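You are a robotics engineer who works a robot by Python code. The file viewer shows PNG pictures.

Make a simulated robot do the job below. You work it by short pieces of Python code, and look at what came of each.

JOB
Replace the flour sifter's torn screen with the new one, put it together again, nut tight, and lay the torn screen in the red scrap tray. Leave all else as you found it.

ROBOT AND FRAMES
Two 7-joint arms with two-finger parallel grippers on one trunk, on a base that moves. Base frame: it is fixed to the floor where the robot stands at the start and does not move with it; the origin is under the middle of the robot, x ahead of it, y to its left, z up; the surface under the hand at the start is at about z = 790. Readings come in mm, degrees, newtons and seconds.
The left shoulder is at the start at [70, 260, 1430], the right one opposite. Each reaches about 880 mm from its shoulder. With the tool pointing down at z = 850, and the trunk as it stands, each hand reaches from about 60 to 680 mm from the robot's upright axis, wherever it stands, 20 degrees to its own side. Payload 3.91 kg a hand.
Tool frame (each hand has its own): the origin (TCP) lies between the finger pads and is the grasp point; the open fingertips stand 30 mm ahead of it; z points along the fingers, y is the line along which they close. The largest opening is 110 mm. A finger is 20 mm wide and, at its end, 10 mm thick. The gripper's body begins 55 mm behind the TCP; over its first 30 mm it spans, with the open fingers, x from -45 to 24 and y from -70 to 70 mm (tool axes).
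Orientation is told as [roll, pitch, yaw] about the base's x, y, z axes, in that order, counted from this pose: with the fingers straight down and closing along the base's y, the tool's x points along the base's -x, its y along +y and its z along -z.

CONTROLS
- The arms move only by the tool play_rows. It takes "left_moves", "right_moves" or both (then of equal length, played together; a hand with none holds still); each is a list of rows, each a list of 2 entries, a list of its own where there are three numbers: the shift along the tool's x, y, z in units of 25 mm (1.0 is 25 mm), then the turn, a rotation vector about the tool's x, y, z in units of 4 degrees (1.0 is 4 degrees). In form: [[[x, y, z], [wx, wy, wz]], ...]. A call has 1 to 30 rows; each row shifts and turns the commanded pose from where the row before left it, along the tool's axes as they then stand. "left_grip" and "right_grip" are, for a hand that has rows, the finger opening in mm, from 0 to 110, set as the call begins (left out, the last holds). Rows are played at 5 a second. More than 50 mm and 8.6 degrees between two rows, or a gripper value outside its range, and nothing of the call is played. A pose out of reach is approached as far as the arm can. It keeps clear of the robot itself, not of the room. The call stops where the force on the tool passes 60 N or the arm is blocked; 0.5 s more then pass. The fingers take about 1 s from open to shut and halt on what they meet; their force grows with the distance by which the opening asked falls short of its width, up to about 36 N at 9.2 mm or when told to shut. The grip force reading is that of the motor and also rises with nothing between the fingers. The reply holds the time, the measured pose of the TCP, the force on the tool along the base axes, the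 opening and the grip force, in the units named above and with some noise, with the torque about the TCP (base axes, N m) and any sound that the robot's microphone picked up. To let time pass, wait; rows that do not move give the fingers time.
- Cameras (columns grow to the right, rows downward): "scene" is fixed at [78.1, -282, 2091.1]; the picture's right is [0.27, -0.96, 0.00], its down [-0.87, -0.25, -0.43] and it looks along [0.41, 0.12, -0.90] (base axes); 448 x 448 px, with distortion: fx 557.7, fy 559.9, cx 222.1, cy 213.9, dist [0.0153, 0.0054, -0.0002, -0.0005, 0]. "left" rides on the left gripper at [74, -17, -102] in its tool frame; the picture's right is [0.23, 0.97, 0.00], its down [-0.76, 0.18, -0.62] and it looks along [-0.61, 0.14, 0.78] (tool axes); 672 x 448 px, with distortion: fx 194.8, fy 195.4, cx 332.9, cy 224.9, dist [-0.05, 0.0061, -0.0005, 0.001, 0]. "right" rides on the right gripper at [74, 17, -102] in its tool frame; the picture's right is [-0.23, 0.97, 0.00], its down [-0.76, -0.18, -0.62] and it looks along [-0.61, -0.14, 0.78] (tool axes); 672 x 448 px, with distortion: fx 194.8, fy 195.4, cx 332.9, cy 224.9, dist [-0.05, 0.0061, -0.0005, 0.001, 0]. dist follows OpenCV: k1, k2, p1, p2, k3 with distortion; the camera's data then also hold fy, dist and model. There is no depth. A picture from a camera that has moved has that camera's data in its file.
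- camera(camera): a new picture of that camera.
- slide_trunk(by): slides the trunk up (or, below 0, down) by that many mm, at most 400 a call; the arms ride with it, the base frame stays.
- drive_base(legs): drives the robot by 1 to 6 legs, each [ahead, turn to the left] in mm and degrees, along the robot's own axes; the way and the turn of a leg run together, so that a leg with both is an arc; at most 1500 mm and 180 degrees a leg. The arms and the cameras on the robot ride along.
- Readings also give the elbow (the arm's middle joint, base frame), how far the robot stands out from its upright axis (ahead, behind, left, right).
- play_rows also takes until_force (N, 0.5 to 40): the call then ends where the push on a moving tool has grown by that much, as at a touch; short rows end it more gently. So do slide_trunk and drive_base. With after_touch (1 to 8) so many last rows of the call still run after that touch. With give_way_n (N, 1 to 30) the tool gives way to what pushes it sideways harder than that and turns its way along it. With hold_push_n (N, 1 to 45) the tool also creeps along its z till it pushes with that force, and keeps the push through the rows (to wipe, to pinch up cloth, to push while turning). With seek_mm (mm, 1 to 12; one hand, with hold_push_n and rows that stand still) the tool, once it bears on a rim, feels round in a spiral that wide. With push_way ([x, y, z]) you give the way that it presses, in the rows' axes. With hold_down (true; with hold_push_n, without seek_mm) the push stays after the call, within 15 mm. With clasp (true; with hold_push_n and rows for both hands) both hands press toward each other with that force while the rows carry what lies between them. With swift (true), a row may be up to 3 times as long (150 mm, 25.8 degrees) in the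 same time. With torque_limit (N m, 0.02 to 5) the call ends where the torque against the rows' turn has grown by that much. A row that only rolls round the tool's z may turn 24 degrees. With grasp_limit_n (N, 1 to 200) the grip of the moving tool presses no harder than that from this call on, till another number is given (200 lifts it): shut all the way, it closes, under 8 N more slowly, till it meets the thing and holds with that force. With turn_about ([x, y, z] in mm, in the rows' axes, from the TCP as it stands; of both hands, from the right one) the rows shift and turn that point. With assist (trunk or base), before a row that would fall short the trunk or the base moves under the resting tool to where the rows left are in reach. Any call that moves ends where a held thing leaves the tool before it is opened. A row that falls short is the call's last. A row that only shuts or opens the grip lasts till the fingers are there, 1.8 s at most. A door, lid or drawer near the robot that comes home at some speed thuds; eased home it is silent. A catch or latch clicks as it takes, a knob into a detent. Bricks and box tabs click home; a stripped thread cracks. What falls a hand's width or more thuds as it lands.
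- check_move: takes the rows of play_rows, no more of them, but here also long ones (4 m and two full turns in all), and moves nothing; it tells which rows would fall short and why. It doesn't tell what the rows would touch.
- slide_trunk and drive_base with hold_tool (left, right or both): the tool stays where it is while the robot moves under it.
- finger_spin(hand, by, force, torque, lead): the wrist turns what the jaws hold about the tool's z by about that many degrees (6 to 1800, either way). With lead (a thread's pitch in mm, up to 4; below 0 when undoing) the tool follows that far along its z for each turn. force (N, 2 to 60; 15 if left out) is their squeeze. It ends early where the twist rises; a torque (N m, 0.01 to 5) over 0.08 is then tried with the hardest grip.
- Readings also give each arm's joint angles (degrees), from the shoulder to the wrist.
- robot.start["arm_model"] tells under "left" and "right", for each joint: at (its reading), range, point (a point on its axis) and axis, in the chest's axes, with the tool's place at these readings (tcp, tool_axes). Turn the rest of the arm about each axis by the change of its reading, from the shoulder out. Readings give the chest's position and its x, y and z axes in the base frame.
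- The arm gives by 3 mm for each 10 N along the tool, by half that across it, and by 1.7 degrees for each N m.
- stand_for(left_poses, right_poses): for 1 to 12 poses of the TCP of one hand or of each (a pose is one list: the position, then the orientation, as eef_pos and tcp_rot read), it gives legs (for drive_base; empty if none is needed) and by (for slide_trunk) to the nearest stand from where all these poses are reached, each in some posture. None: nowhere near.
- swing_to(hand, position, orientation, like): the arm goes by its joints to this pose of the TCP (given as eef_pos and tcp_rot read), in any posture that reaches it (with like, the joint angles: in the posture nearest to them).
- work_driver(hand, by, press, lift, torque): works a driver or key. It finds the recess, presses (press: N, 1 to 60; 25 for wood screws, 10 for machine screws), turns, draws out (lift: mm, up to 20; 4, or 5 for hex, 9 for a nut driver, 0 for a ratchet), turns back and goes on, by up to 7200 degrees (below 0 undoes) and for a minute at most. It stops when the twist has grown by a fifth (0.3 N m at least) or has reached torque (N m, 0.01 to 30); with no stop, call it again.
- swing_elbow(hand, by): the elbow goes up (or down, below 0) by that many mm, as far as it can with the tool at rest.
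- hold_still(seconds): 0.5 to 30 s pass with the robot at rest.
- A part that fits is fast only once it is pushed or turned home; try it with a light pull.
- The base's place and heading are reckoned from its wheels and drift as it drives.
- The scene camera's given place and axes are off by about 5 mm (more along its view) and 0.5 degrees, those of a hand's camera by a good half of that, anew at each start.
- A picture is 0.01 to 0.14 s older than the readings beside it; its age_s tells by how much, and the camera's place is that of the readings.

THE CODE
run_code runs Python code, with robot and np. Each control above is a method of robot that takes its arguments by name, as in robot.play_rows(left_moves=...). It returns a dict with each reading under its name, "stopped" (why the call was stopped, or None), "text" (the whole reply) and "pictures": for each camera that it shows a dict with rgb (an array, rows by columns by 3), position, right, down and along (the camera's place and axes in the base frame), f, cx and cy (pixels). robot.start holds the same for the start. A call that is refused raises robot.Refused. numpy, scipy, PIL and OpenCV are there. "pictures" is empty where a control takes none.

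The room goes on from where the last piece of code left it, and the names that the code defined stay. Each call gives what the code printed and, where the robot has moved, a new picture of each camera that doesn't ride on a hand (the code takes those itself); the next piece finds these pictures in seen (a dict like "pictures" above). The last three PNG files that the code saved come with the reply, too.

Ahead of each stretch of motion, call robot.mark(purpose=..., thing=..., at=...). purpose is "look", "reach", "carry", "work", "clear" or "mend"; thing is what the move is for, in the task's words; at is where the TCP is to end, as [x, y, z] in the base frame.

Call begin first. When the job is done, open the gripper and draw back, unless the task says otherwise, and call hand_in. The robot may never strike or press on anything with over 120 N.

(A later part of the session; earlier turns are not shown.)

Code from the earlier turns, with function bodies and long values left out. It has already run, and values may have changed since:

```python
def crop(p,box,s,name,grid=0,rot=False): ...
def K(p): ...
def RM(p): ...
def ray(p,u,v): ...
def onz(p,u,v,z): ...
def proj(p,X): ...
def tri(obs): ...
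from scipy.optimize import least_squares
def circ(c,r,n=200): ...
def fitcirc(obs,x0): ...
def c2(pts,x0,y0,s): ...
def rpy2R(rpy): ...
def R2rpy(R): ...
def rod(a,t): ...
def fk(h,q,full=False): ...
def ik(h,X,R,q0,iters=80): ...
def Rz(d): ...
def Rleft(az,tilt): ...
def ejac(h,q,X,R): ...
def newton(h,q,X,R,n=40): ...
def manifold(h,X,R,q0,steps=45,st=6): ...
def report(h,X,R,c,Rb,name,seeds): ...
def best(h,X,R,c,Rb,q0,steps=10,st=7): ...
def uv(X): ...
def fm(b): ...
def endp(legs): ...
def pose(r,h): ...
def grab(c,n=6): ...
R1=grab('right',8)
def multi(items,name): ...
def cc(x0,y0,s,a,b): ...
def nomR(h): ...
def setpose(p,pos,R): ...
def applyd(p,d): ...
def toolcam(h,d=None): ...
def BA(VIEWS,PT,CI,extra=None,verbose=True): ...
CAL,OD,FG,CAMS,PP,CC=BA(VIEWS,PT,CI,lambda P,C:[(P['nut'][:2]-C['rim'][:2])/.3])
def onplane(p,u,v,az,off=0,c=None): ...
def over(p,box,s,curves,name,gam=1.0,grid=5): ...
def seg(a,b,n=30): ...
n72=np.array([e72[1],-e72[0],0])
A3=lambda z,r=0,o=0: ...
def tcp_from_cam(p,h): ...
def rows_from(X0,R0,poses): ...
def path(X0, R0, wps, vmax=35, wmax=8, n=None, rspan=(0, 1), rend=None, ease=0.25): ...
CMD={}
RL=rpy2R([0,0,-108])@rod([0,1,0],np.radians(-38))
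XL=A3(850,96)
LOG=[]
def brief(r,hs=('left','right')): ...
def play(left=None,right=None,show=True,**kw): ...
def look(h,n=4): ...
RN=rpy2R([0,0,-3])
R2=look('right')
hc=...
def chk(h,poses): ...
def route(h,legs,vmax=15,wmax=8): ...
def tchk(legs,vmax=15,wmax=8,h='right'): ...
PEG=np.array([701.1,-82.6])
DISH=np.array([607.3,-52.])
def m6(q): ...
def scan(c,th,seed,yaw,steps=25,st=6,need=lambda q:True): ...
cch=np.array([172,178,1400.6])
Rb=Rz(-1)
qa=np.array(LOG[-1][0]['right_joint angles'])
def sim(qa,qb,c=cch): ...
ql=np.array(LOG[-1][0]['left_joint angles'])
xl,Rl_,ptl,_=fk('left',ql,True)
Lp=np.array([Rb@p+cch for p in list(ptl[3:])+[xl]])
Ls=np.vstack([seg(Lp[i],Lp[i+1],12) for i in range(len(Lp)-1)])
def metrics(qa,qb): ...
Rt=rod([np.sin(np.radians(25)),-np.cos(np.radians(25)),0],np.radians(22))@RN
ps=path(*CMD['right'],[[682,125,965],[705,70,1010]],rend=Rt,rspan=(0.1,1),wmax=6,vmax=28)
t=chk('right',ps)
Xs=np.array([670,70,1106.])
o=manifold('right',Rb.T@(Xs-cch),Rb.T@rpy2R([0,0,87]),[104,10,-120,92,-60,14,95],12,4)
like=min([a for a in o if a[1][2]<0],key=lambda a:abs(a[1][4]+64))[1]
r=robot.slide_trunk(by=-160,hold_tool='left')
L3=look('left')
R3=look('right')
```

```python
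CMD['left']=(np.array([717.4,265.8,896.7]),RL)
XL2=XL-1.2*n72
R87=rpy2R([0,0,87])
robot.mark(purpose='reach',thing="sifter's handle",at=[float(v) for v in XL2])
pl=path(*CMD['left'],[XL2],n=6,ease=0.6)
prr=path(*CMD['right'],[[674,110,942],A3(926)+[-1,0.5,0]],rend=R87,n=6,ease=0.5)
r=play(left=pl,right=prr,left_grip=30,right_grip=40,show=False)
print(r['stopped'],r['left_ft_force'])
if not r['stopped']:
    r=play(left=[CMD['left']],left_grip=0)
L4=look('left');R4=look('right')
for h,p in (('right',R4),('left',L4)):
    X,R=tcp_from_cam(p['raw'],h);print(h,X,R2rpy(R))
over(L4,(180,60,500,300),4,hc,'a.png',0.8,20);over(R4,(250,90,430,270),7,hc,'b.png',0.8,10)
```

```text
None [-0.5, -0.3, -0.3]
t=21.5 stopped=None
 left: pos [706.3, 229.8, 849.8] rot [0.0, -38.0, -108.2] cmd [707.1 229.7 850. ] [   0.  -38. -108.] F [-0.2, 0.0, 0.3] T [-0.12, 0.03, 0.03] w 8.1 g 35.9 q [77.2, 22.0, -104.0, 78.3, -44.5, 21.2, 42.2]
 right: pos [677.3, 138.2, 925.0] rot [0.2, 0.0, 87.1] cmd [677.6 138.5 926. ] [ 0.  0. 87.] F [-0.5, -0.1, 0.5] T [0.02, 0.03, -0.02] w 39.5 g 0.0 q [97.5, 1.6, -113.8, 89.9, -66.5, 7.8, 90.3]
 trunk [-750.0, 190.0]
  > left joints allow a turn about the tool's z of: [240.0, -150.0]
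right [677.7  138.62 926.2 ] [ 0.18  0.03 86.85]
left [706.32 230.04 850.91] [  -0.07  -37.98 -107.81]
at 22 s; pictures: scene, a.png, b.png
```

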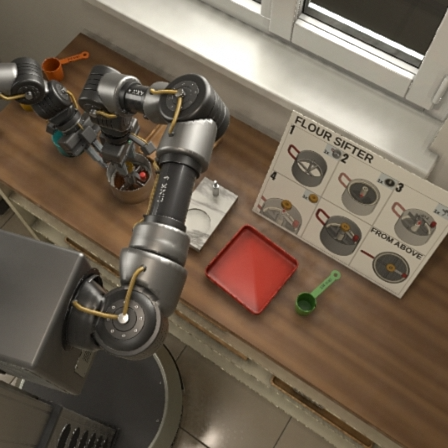

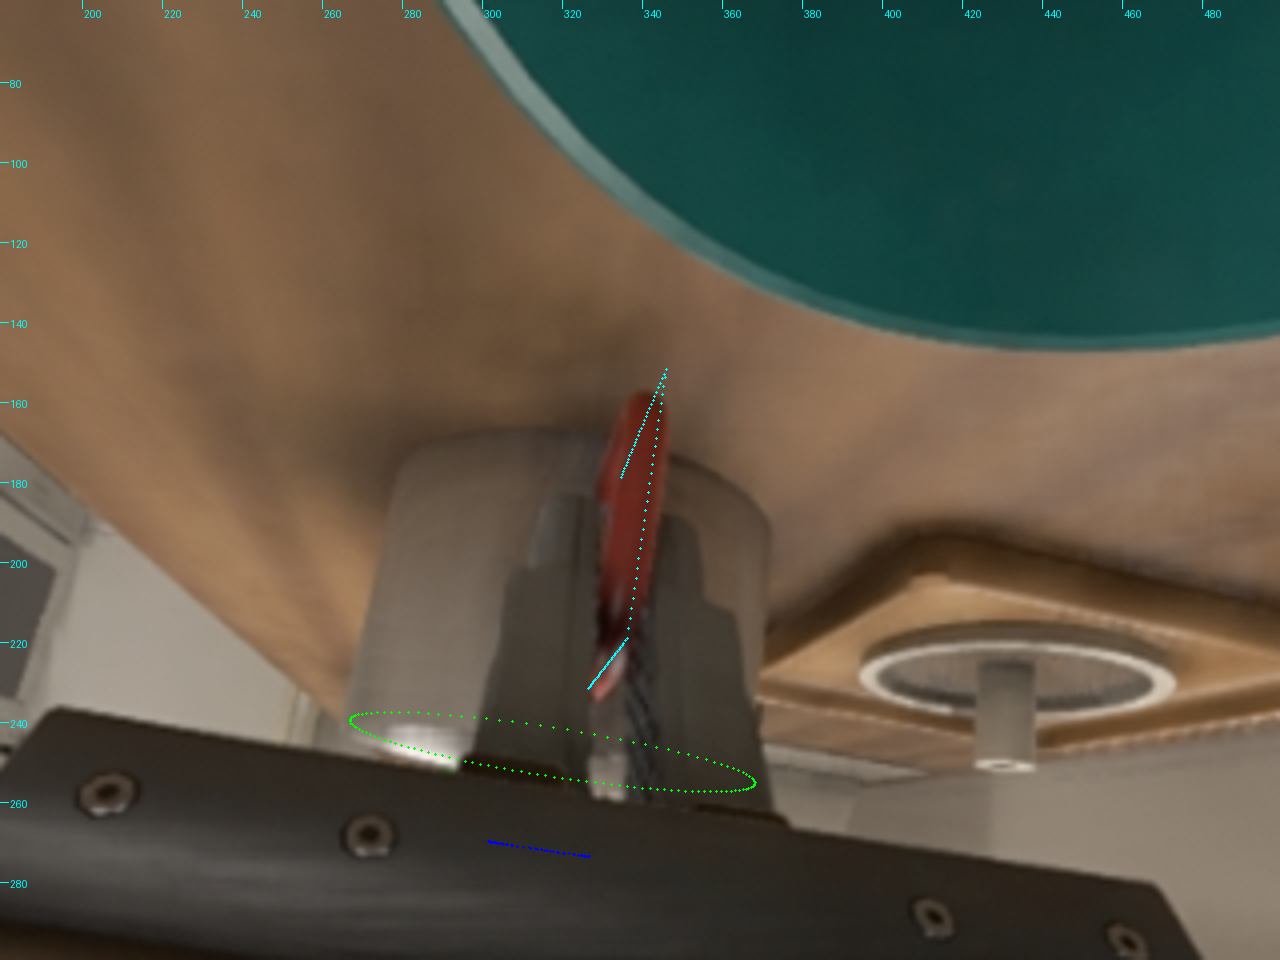

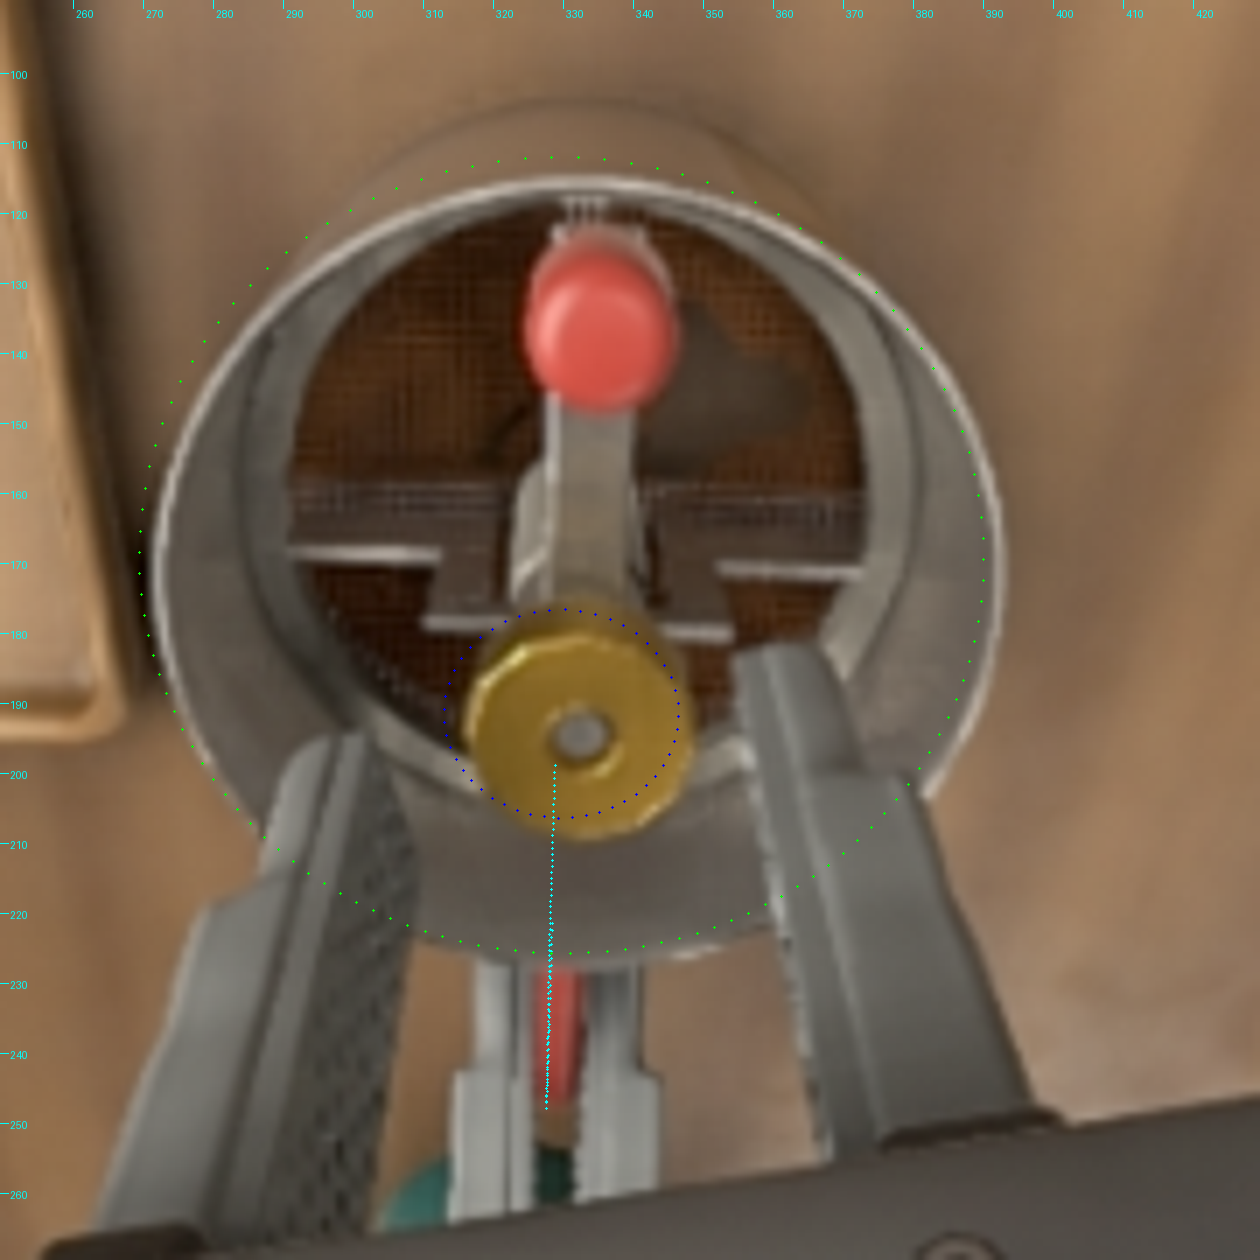

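```python
from scipy.ndimage import map_coordinates,gaussian_filter1d
def intool(p,h='right'):
    q=toolcam(h);q['rgb']=p['rgb'];return q
def feat(p,chan,c,r,mode,rng=4,angs=None,n=90):
    # finds ridge/edge points near a projected level circle; mode: 'ridge','out_dark','out_bright'
    t=np.radians(angs) if angs is not None else np.linspace(0,2*np.pi,n,endpoint=False)
    e=np.c_[np.cos(t),np.sin(t),0*t];a=proj(p,np.array(c)+r*e);b=proj(p,np.array(c)+(r+1)*e)
    tg=proj(p,np.array(c)+r*np.c_[np.cos(t+.01),np.sin(t+.01),0*t])-a;nn=np.c_[tg[:,1],-tg[:,0]];nn/=np.linalg.norm(nn,axis=1)[:,None];nn*=np.sign(((b-a)*nn).sum(1))[:,None]
    s=np.arange(-rng,rng+.01,.1);out=[];st=[]
    for p0,d in zip(a,nn):
        xy=p0+s[:,None]*d;v=map_coordinates(chan,[xy[:,1],xy[:,0]],order=3)
        g=-gaussian_filter1d(v,6,order=2) if mode=='ridge' else gaussian_filter1d(v,5,order=1)*(-1 if mode=='out_dark' else 1)
        i=np.argmax(g);out.append(xy[i]);st.append(g[i] if 2<i<len(s)-3 else 0)
    return np.array(out),np.array(st)
def fitc(p,chan,c,r,mode,free='z',rng=4,angs=None,keep=0.6):
    c=np.array(c,float)
    for it in range(3):
        pts,st=feat(p,chan,c,r,mode,rng if it==0 else 2,angs);pts=pts[st>max(1e-9,np.quantile(st,1-keep))]
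        D=np.array([ray(p,u,v) for u,v in pts]);o=p['position']
        def f(x):
            z,rr=(x[2],r) if free=='z' else (c[2],x[2]);X=o+D*((z-o[2])/D[:,2])[:,None];return np.hypot(X[:,0]-x[0],X[:,1]-x[1])-rr
        s=least_squares(f,[c[0],c[1],c[2] if free=='z' else r],loss='cauchy',f_scale=0.3)
        if free=='z':c=s.x.copy()
        else:c[:2]=s.x[:2];r=s.x[2]
    return c,r,float(np.median(np.abs(s.fun))),len(pts)
gray=lambda p:p['rgb'].astype(float).mean(2)
yel=lambda p:(p['rgb'][...,0].astype(float)+p['rgb'][...,1])/2-p['rgb'][...,2]
for nm,p in (('R1',applyd(R1,CAL['right'])),('R2',R2),('R3',R3),('R4',R4)):
    print(nm,fitc(p,gray(p),A3(860.3),55.9,'ridge',keep=0.5,rng=5),fitc(p,gray(p),A3(860.3),55.9,'ridge',free='r',keep=0.5,rng=5))
T4=intool(R4)
print('tool: rim',fitc(T4,gray(T4),[-2,1,66],55.9,'ridge',keep=0.6,rng=5))
sp=cc(250,90,7,580,735)
print('spindle world',onz(R4,*sp,885.4),'tool',onz(T4,*sp,40.6))
print(proj(T4,[[9.85,19.75,30],[9.85,-19.75,30],[-9.85,-19.75,30],[0,0,40.6]]))
over(T4,(290,165,375,225),14,[(circ([0,0,40.6],14,60),'cyan'),(seg([10,19.75,30],[-10,19.75,30],10),'lime'),(seg([10,-19.75,30],[-10,-19.75,30],10),'lime'),(seg([10,19.75,30],[10,19.75,0],10),'lime'),(seg([10,-19.75,30],[10,-19.75,0],10),'lime'),(seg([-10,-19.75,30],[-10,-19.75,0],10),'lime')],'a.png',0.8)
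```

```text
R1 (array([678.54, 137.98, 859.76]), 55.9, 0.00456851655201973, 45) (array([678.36, 137.94, 860.3 ]), np.float64(55.75195735773946), 0.004779876674653849, 45)
R2 (array([678.33, 138.85, 860.42]), 55.9, 0.016835833404158507, 45) (array([678.38, 138.84, 860.3 ]), np.float64(55.93675633849735), 0.01717520733520672, 45)
R3 (array([677.24, 139.72, 861.34]), 55.9, 0.24843204751127246, 45) (array([677.39, 140.53, 860.3 ]), np.float64(56.19493158577647), 0.24302732706800612, 45)
R4 (array([676.92, 140.92, 861.14]), 55.9, 0.0701946686878614, 45) (array([677.03, 141.31, 860.3 ]), np.float64(56.17845360402178), 0.07060878745155463, 45)
tool: rim (array([-2.3 ,  0.67, 65.25]), 55.9, 0.07364911189411671, 54)
spindle world [677.01 140.67 885.4 ] tool [-1.92  0.7  40.6 ]
[[353.72 183.22]
 [303.41 193.51]
 [310.66 213.76]
 [331.04 192.69]]
at 22 s; pictures: a.png
```

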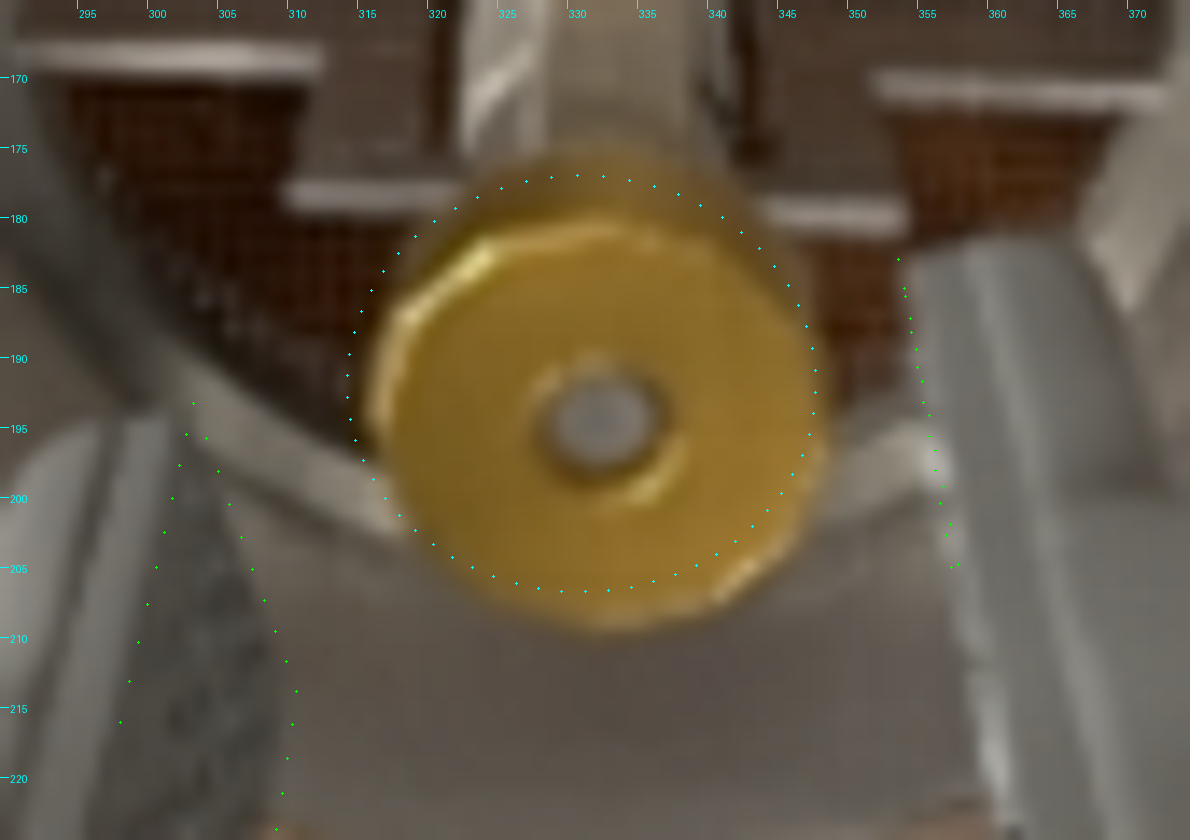

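```python
XN=np.array([676.85,140.15,907.4])
robot.mark(purpose='reach',thing='nut',at=[float(v) for v in XN])
r=play(right=path(*CMD['right'],[XN+[0,0,8],XN],n=3,ease=0.5),right_grip=36)
R5=look('right');T5=intool(R5)
print('tool: rim',fitc(T5,gray(T5),[0,0,46.6],55.9,'ridge',keep=0.5,rng=4))
over(T5,(280,150,390,240),11,[(circ([0,0,21.5],14,60),'cyan'),(circ([0,0,21.5],3,20),'cyan')],'a.png',0.8)
if not r['stopped'] and np.linalg.norm(r['right_ft_force'])<3:
    robot.mark(purpose='work',thing='nut',at=[float(v) for v in XN])
    r=robot.finger_spin(hand='right',by=-360,force=25,torque=1.2,lead=-1.25)
    CMD['right']=pose(r,'right');brief(r);print({k:v for k,v in r.items() if not k.startswith(('left','right','text','chest'))})
    R6=look('right');T6=intool(R6)
    over(T6,(280,150,390,240),11,[(circ([0,0,21.5],14,60),'cyan'),(circ([0,0,21.5],3,20),'cyan')],'b.png',0.8)
```

```text
t=22.5 stopped=None
 left: pos [706.3, 229.8, 849.8] rot [0.0, -38.0, -108.2] cmd [707.1 229.7 850. ] [   0.  -38. -108.] F [-0.8, -0.7, -0.1] T [0.17, -0.02, 0.02] w 8.1 g 36.1 q [77.2, 22.0, -104.0, 78.4, -44.5, 21.2, 42.2]
 right: pos [677.5, 141.1, 907.1] rot [0.2, 0.1, 87.1] cmd [676.8 140.2 907.4] [ 0.  0. 87.] F [0.5, -0.1, 0.3] T [-0.03, -0.02, 0.01] w 35.8 g 0.1 q [95.6, 1.0, -114.7, 88.5, -65.6, 6.4, 89.6]
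 trunk [-750.0, 190.0]
  > right joints allow a turn about the tool's z of: [80.0, -280.0]
tool: rim (array([-0.59,  0.44, 47.27]), 55.9, 0.06444676827083384, 45)
t=44.6 stopped=None
 left: pos [706.6, 229.9, 849.8] rot [0.0, -37.8, -108.1] cmd [707.1 229.7 850. ] [   0.  -38. -108.] F [1.0, -0.3, 2.3] T [0.14, 0.01, 0.03] w 8.1 g 36.2 q [77.3, 21.9, -104.1, 78.2, -44.8, 21.4, 42.2]
 right: pos [677.6, 139.1, 906.7] rot [0.0, -0.2, -93.2] cmd [677.6 139.1 906.7] [  0.   -0.2 -93.2] F [0.5, 0.1, 0.1] T [-0.01, -0.01, 0.02] w 42.2 g 0.0 q [103.3, -3.1, -128.1, 91.4, -51.0, 12.4, -83.5]
 trunk [-752.0, 188.0]
  > fingers rolled: -360.0
  > strokes: 3
{'stopped': None, 'time_s': 44.6, 'trunk travel left (down, up)': [-752.0, 188.0], 'robot x, y, heading': [175.2, 177.5, -0.9], 'stands out': [628.0, 284.0, 451.0, 325.0], 'fingers rolled': -360.0, 'strokes': 3, 'pictures': {}}
at 45 s; pictures: scene, a.png, b.png
```

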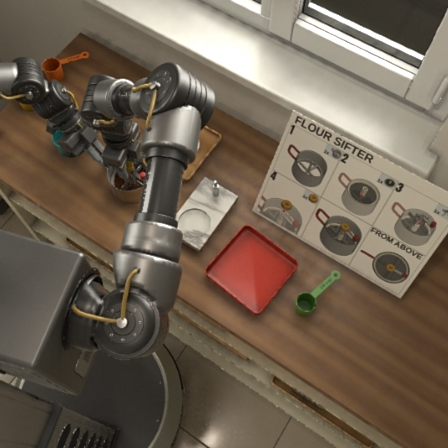

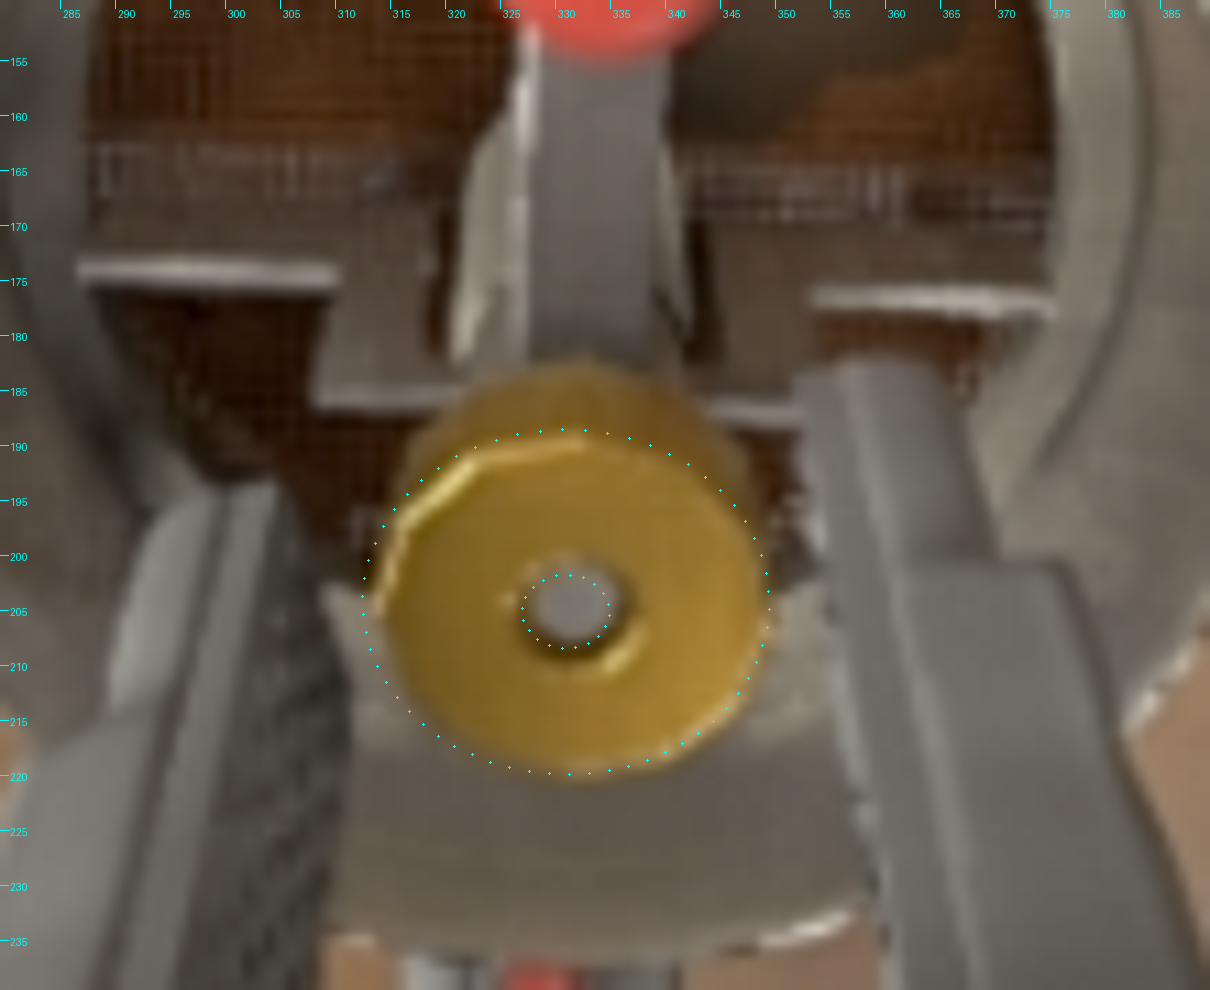

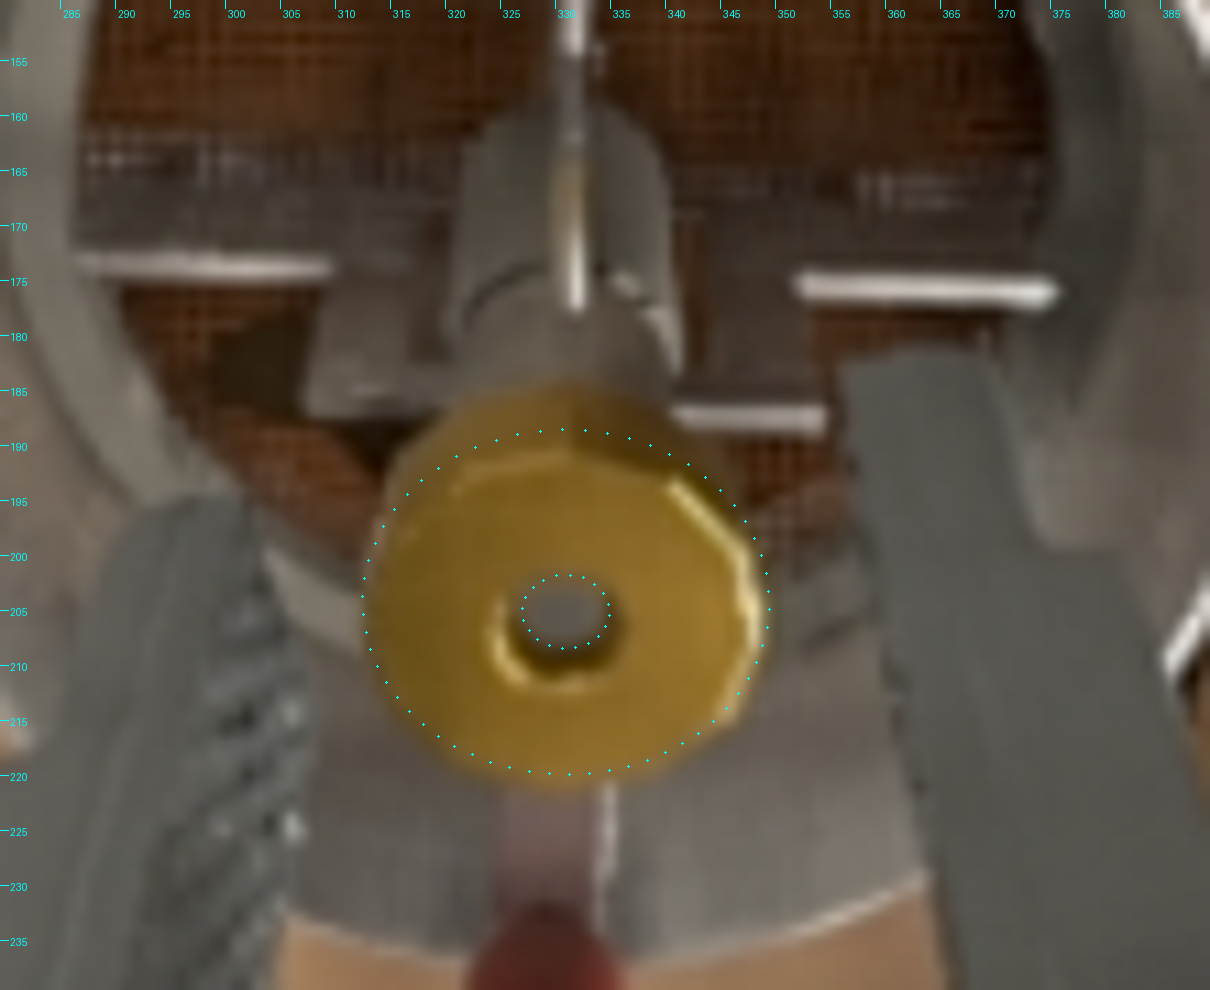

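```python
def state(T,name=None,z0=47):
    c,_,e,n=fitc(T,gray(T),[0,0,z0],55.9,'ridge',keep=0.5,rng=4)
    return c
c5=state(T5);c6=state(T6);print(c5,c6)
def nut_h(T,c,uv):
    # depth along the sifter's axis at which the pixel's ray passes nearest to it
    d=ray(T,*uv);o=T['position'];t=((c[:2]-o[:2])@d[:2])/(d[:2]@d[:2]);X=o+t*d;return c[2]-X[2]+860.3,X
for T,c,hole,sp,far in ((T5,c5,(572,610),(574,606),(575,783)),(T6,c6,(562,632),(562,612),(560,797))):
    print('hole',nut_h(T,c,cc(280,150,11,*hole)),'spindle',nut_h(T,c,cc(280,150,11,*sp)))
    d=ray(T,*cc(280,150,11,*far));o=T['position'];e=d[:2]/np.linalg.norm(d[:2]);t=((c[:2]+14*e-o[:2])@e)/np.linalg.norm(d[:2]);print('far edge z',c[2]-(o+t*d)[2]+860.3)
print(tcp_from_cam(R5['raw'],'right')[0],tcp_from_cam(R6['raw'],'right')[0])
over(R6,(200,60,470,290),5,[],'a.png',0.8,10)
```

```text
[-0.59  0.45 47.27] [-1.2  -0.64 47.93]
hole (np.float64(885.0553657496869), array([-0.55,  0.29, 22.52])) spindle (np.float64(884.5432977809921), array([-0.58,  0.42, 23.03]))
far edge z 886.4644131409123
hole (np.float64(887.1998256197134), array([-1.22, -0.57, 21.03])) spindle (np.float64(884.6642674543286), array([-1.21, -0.58, 23.57]))
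far edge z 887.7029986731105
[678.42 139.46 907.35] [678.32 138.97 907.76]
at 45 s; pictures: a.png
```

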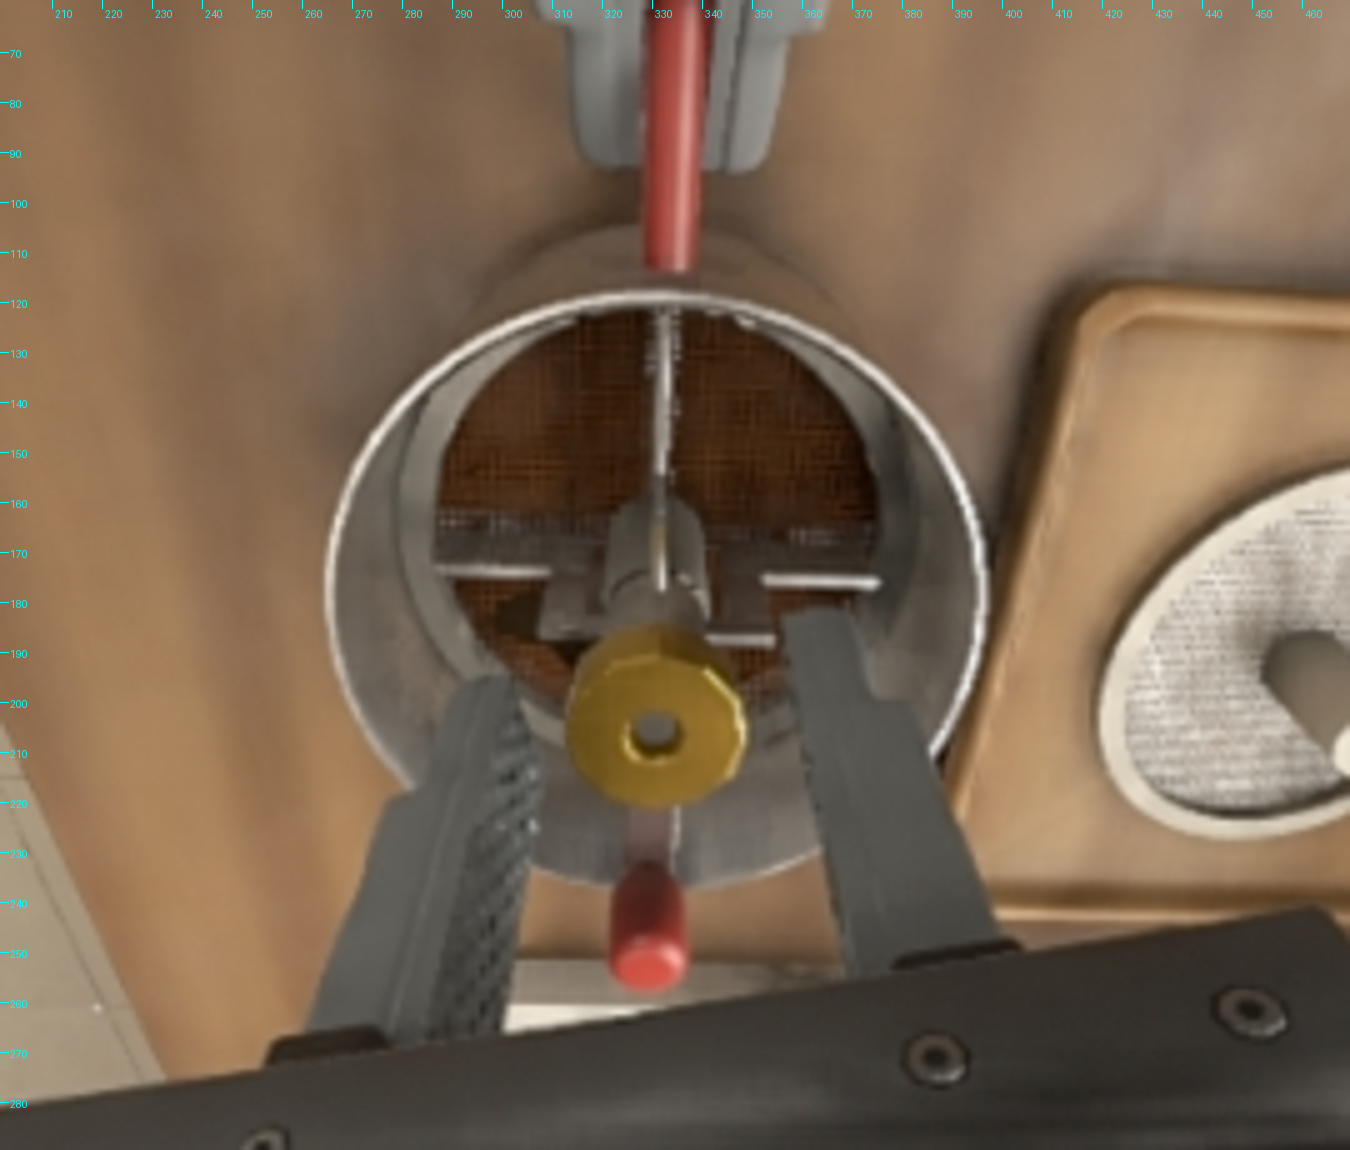

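```python
robot.mark(purpose='work',thing='nut',at=[677.5,139.5,915])
r=robot.finger_spin(hand='right',by=-1440,force=20,torque=1.0,lead=-1.6)
CMD['right']=pose(r,'right');brief(r)
R7=look('right');T7=intool(R7)
c7=state(T7,z0=47.5+r['right_eef_pos'][2]-907);print(c7)
over(T7,(280,150,390,240),11,[(circ([-0.9,0,21.5],14,60),'cyan'),(circ([-0.9,0,21.5],3,20),'cyan')],'b.png',0.8)
over(R7,(200,60,470,290),5,[],'a.png',0.8,10)
```

```text
t=114.3 stopped=None
 left: pos [706.4, 229.8, 849.8] rot [-0.1, -37.8, -108.2] cmd [707.1 229.7 850. ] [   0.  -38. -108.] F [0.1, -0.9, 0.7] T [0.14, 0.02, 0.03] w 8.1 g 35.9 q [77.3, 21.9, -104.1, 78.2, -44.7, 21.4, 42.2]
 right: pos [676.3, 139.0, 912.9] rot [0.7, 0.1, -13.4] cmd [676.3 139.  912.9] [  0.7   0.1 -13.4] F [0.0, -0.6, -0.4] T [0.03, 0.02, 0.0] w 42.1 g 0.0 q [97.9, 1.1, -117.0, 90.5, -62.4, 7.6, -168.2]
 trunk [-752.0, 188.0]
  > fingers rolled: -980.0
  > strokes: 6
[-1.44 -0.85 52.84]
at 114 s; pictures: scene, b.png, a.png
```

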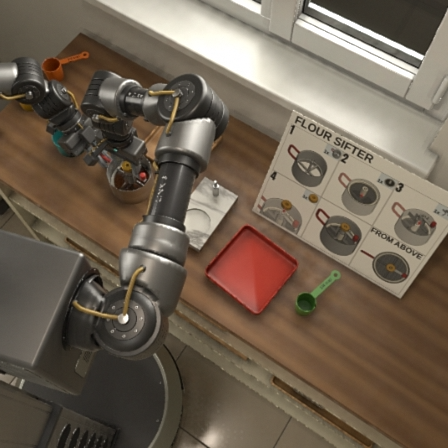

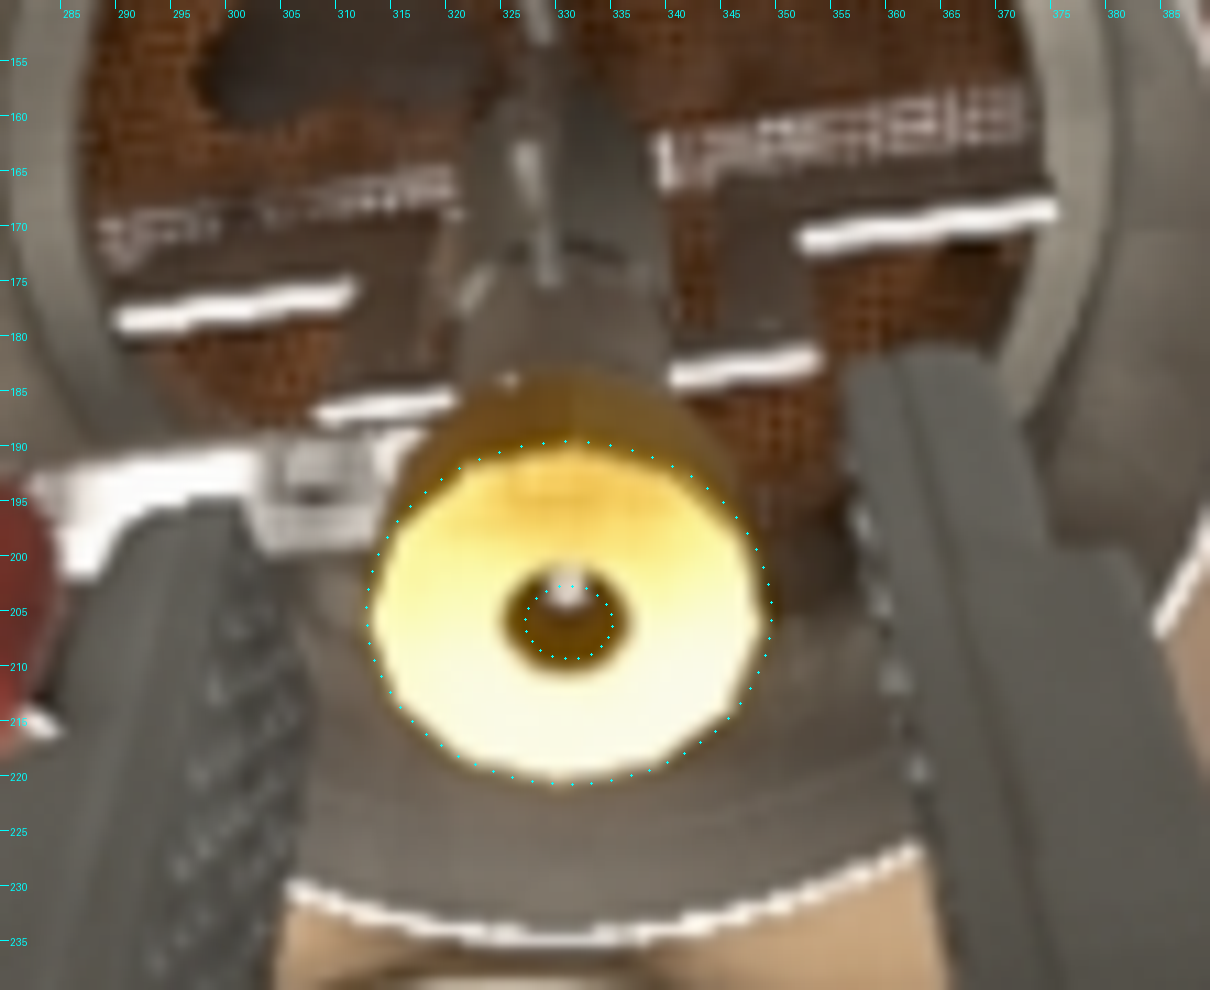

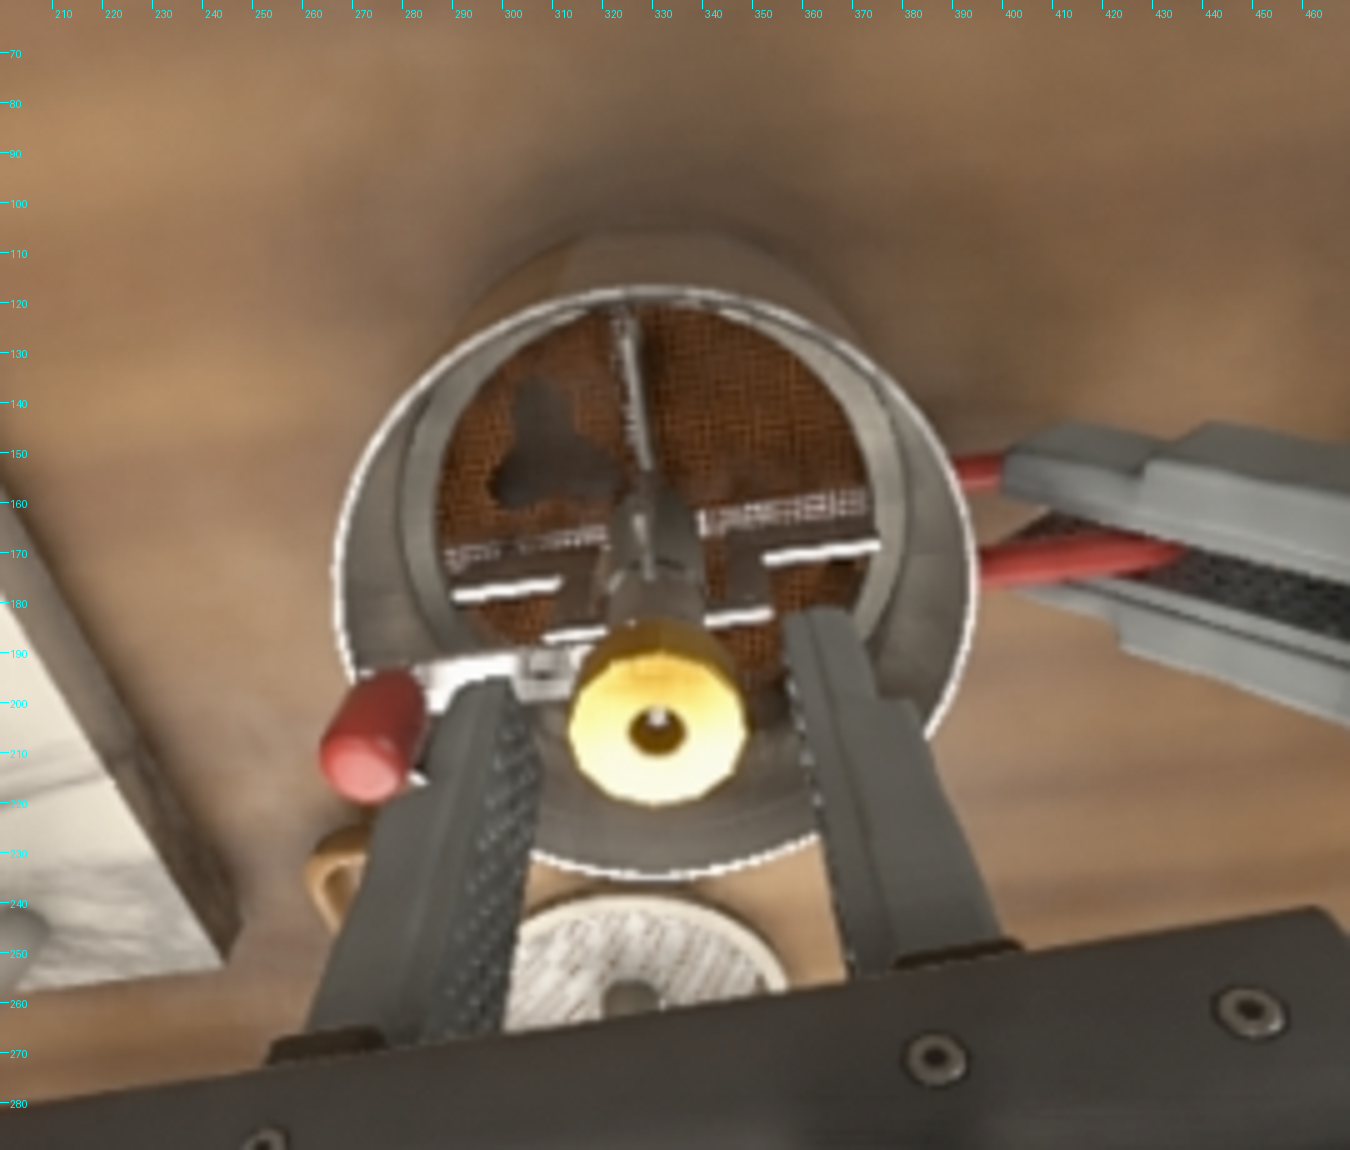

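```python
robot.mark(purpose='work',thing='nut',at=[677.5,139.5,918])
r=robot.finger_spin(hand='right',by=-900,force=20,torque=1.0,lead=-1.6)
CMD['right']=pose(r,'right');brief(r)
R8=look('right');T8=intool(R8)
c8=state(T8,z0=47+r['right_eef_pos'][2]-907);print(c8)
over(T8,(280,150,390,240),11,[(circ([-0.9,0,21.5],14,60),'cyan'),(circ([-0.9,0,21.5],3,20),'cyan')],'b.png',0.8)
over(R8,(200,60,470,290),5,[],'a.png',0.8,10)
```

```text
t=152.7 stopped=it has come off its thread and is still held
 left: pos [706.6, 230.0, 849.8] rot [-0.2, -37.9, -108.2] cmd [707.1 229.7 850. ] [   0.  -38. -108.] F [0.3, 0.4, 1.0] T [0.16, 0.01, 0.02] w 8.1 g 36.3 q [77.3, 21.9, -104.1, 78.2, -44.8, 21.5, 42.2]
 right: pos [676.6, 138.0, 920.3] rot [0.6, 0.3, -13.2] cmd [676.6 138.  920.3] [  0.6   0.3 -13.2] F [0.1, 0.6, 0.2] T [0.01, 0.03, -0.01] w 26.9 g 36.5 q [97.0, 2.0, -113.7, 90.2, -65.9, 7.0, -169.5]
 trunk [-752.0, 188.0]
  > fingers rolled: -360.0
  > strokes: 5
  > stopped: it has come off its thread and is still held
[-1.27 -0.69 60.35]
at 153 s; pictures: scene, b.png, a.png
```

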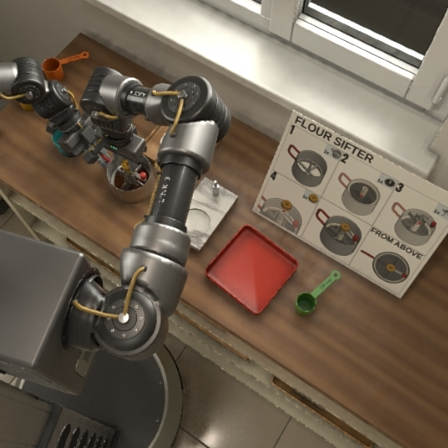

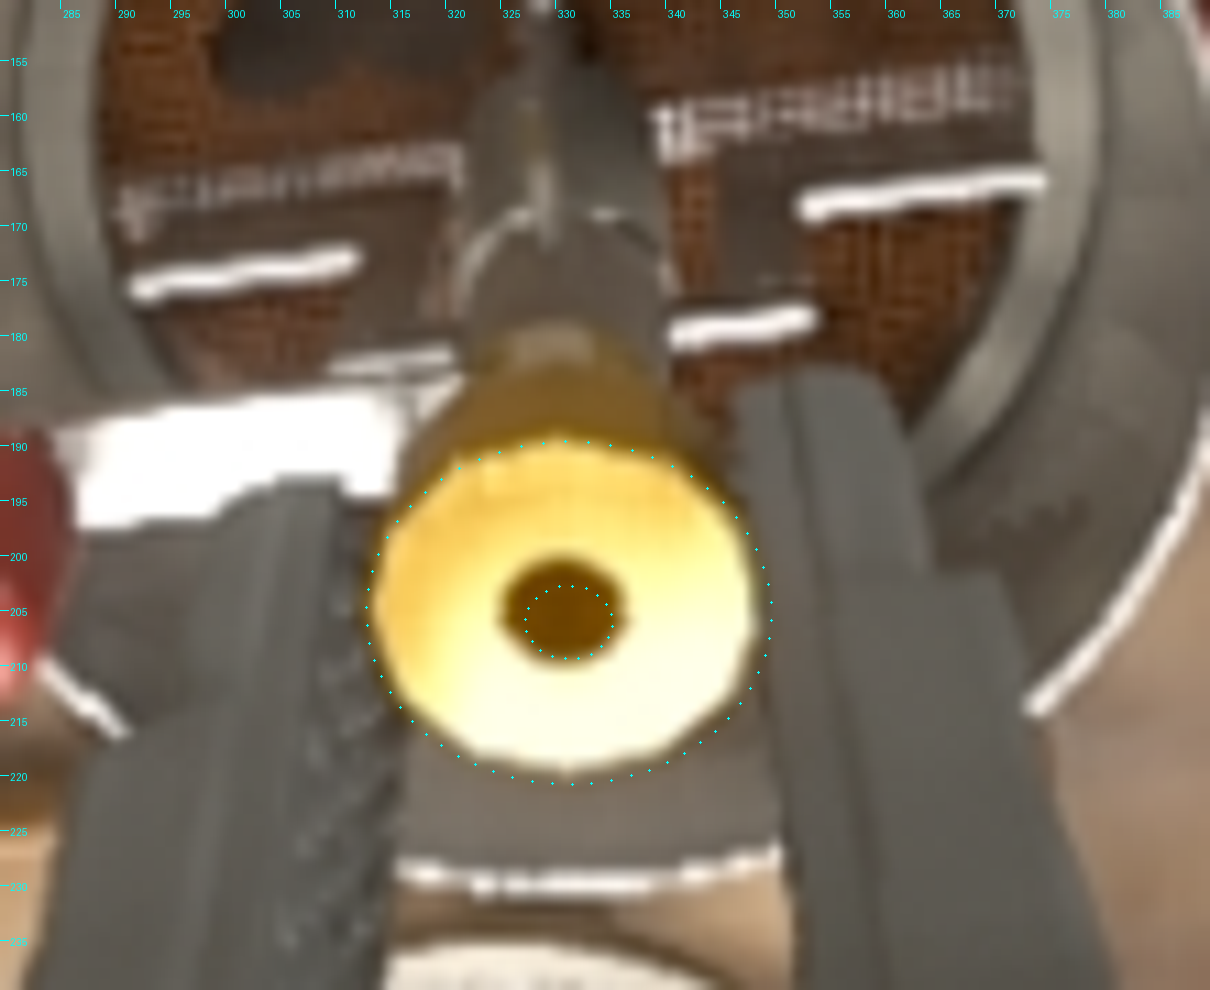

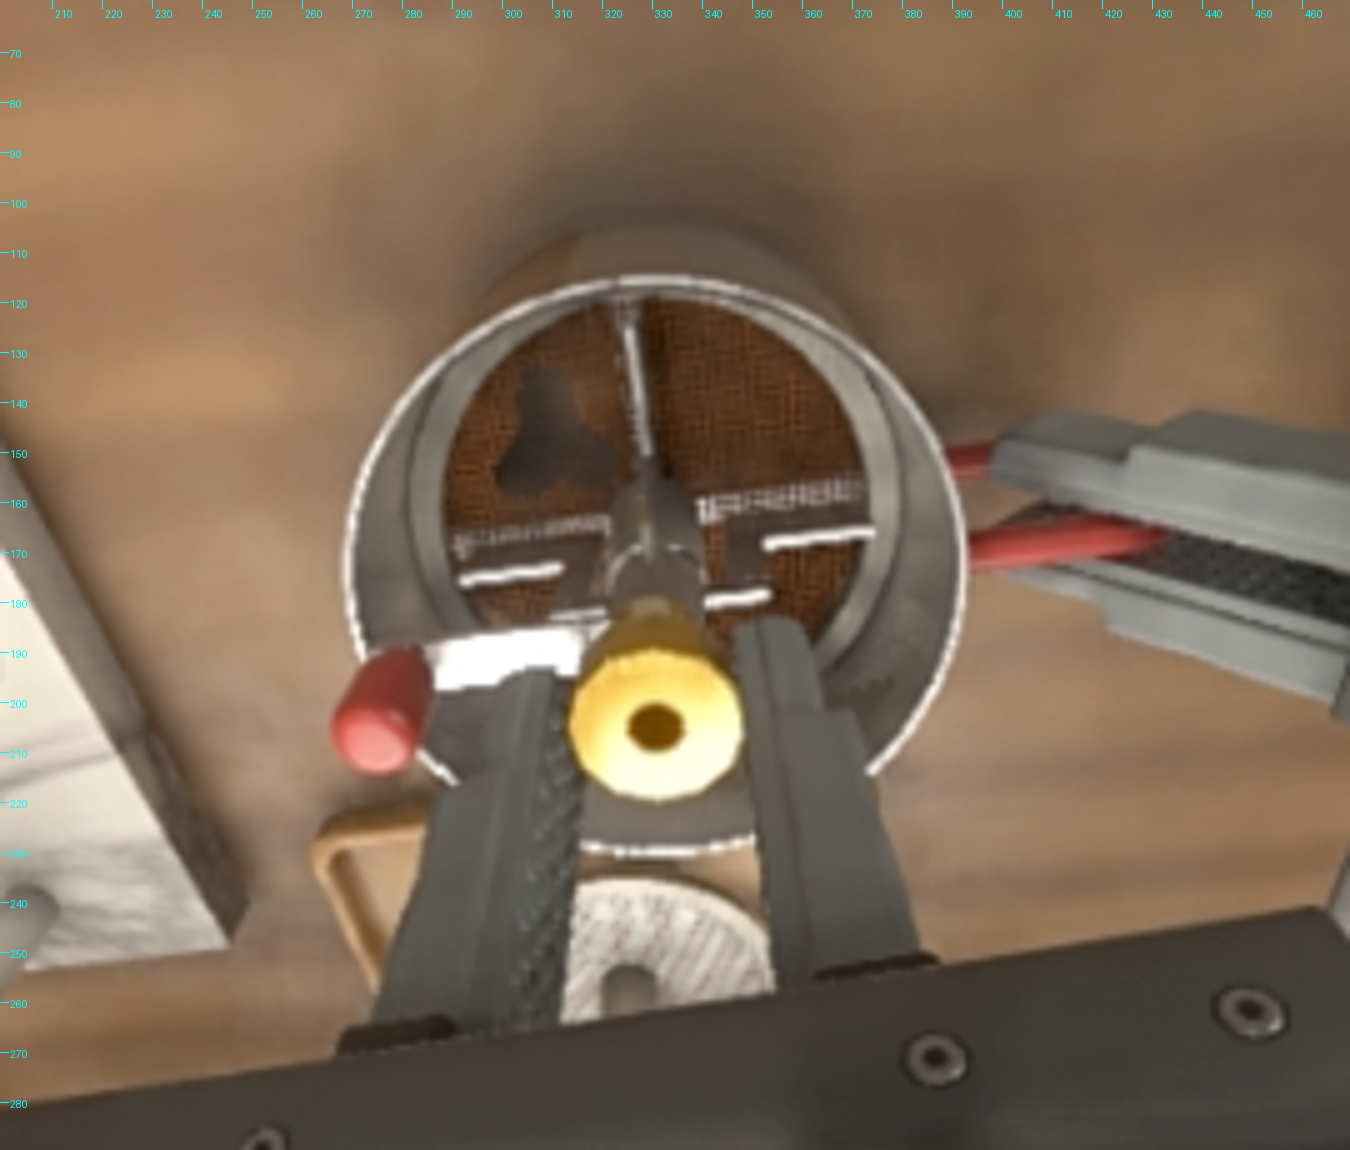

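```python
def Y(y): return rpy2R([0,0,y])
XD=np.r_[DISH,836.5]
robot.mark(purpose='carry',thing='nut',at=[float(v) for v in XD])
ps=path(*CMD['right'],[[675.5,135,934],[655,80,938],[618,-25,895],np.r_[DISH,846]],rend=Y(-72),rspan=(0.03,0.95),vmax=30,ease=0.5)
t=chk('right',ps);print(len(ps),t)
if t.startswith('every'):
    r=play(right=ps)
    R9=look('right')
    over(R9,(200,60,470,290),5,[(circ(np.r_[DISH,809.4],41,100),'cyan')],'a.png',0.9,10)
    crop(R9,(0,0,672,448),2,'b.png',50)
```

```text
12 every row is in reach
t=154.5 stopped=stopped in row 7 (right hand): the held thing left the tool; the commanded pose is now the measured one
 left: pos [706.7, 231.0, 849.4] rot [-0.2, -38.1, -108.2] cmd [707.1 229.7 850. ] [   0.  -38. -108.] F [-0.1, -1.1, 2.1] T [-0.03, 0.04, 0.04] w 8.1 g 36.2 q [77.2, 21.9, -104.0, 78.2, -44.6, 21.5, 42.2]
 right: pos [643.9, 49.1, 931.9] rot [0.2, 0.2, -39.3] cmd [643.9  49.1 931.9] [  0.2   0.2 -39.3] F [-0.4, -0.4, -0.3] T [-0.05, -0.02, 0.0] w 0.2 g 28.0 q [97.1, 17.1, -110.5, 107.9, -70.1, 0.9, -142.0]
 trunk [-752.0, 188.0]
  > right joints allow a turn about the tool's z of: [310.0, -30.0]
  > stopped in row 7 (right hand): the held thing left the tool; the commanded pose is now the measured one
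at 155 s; pictures: scene, a.png, b.png
```

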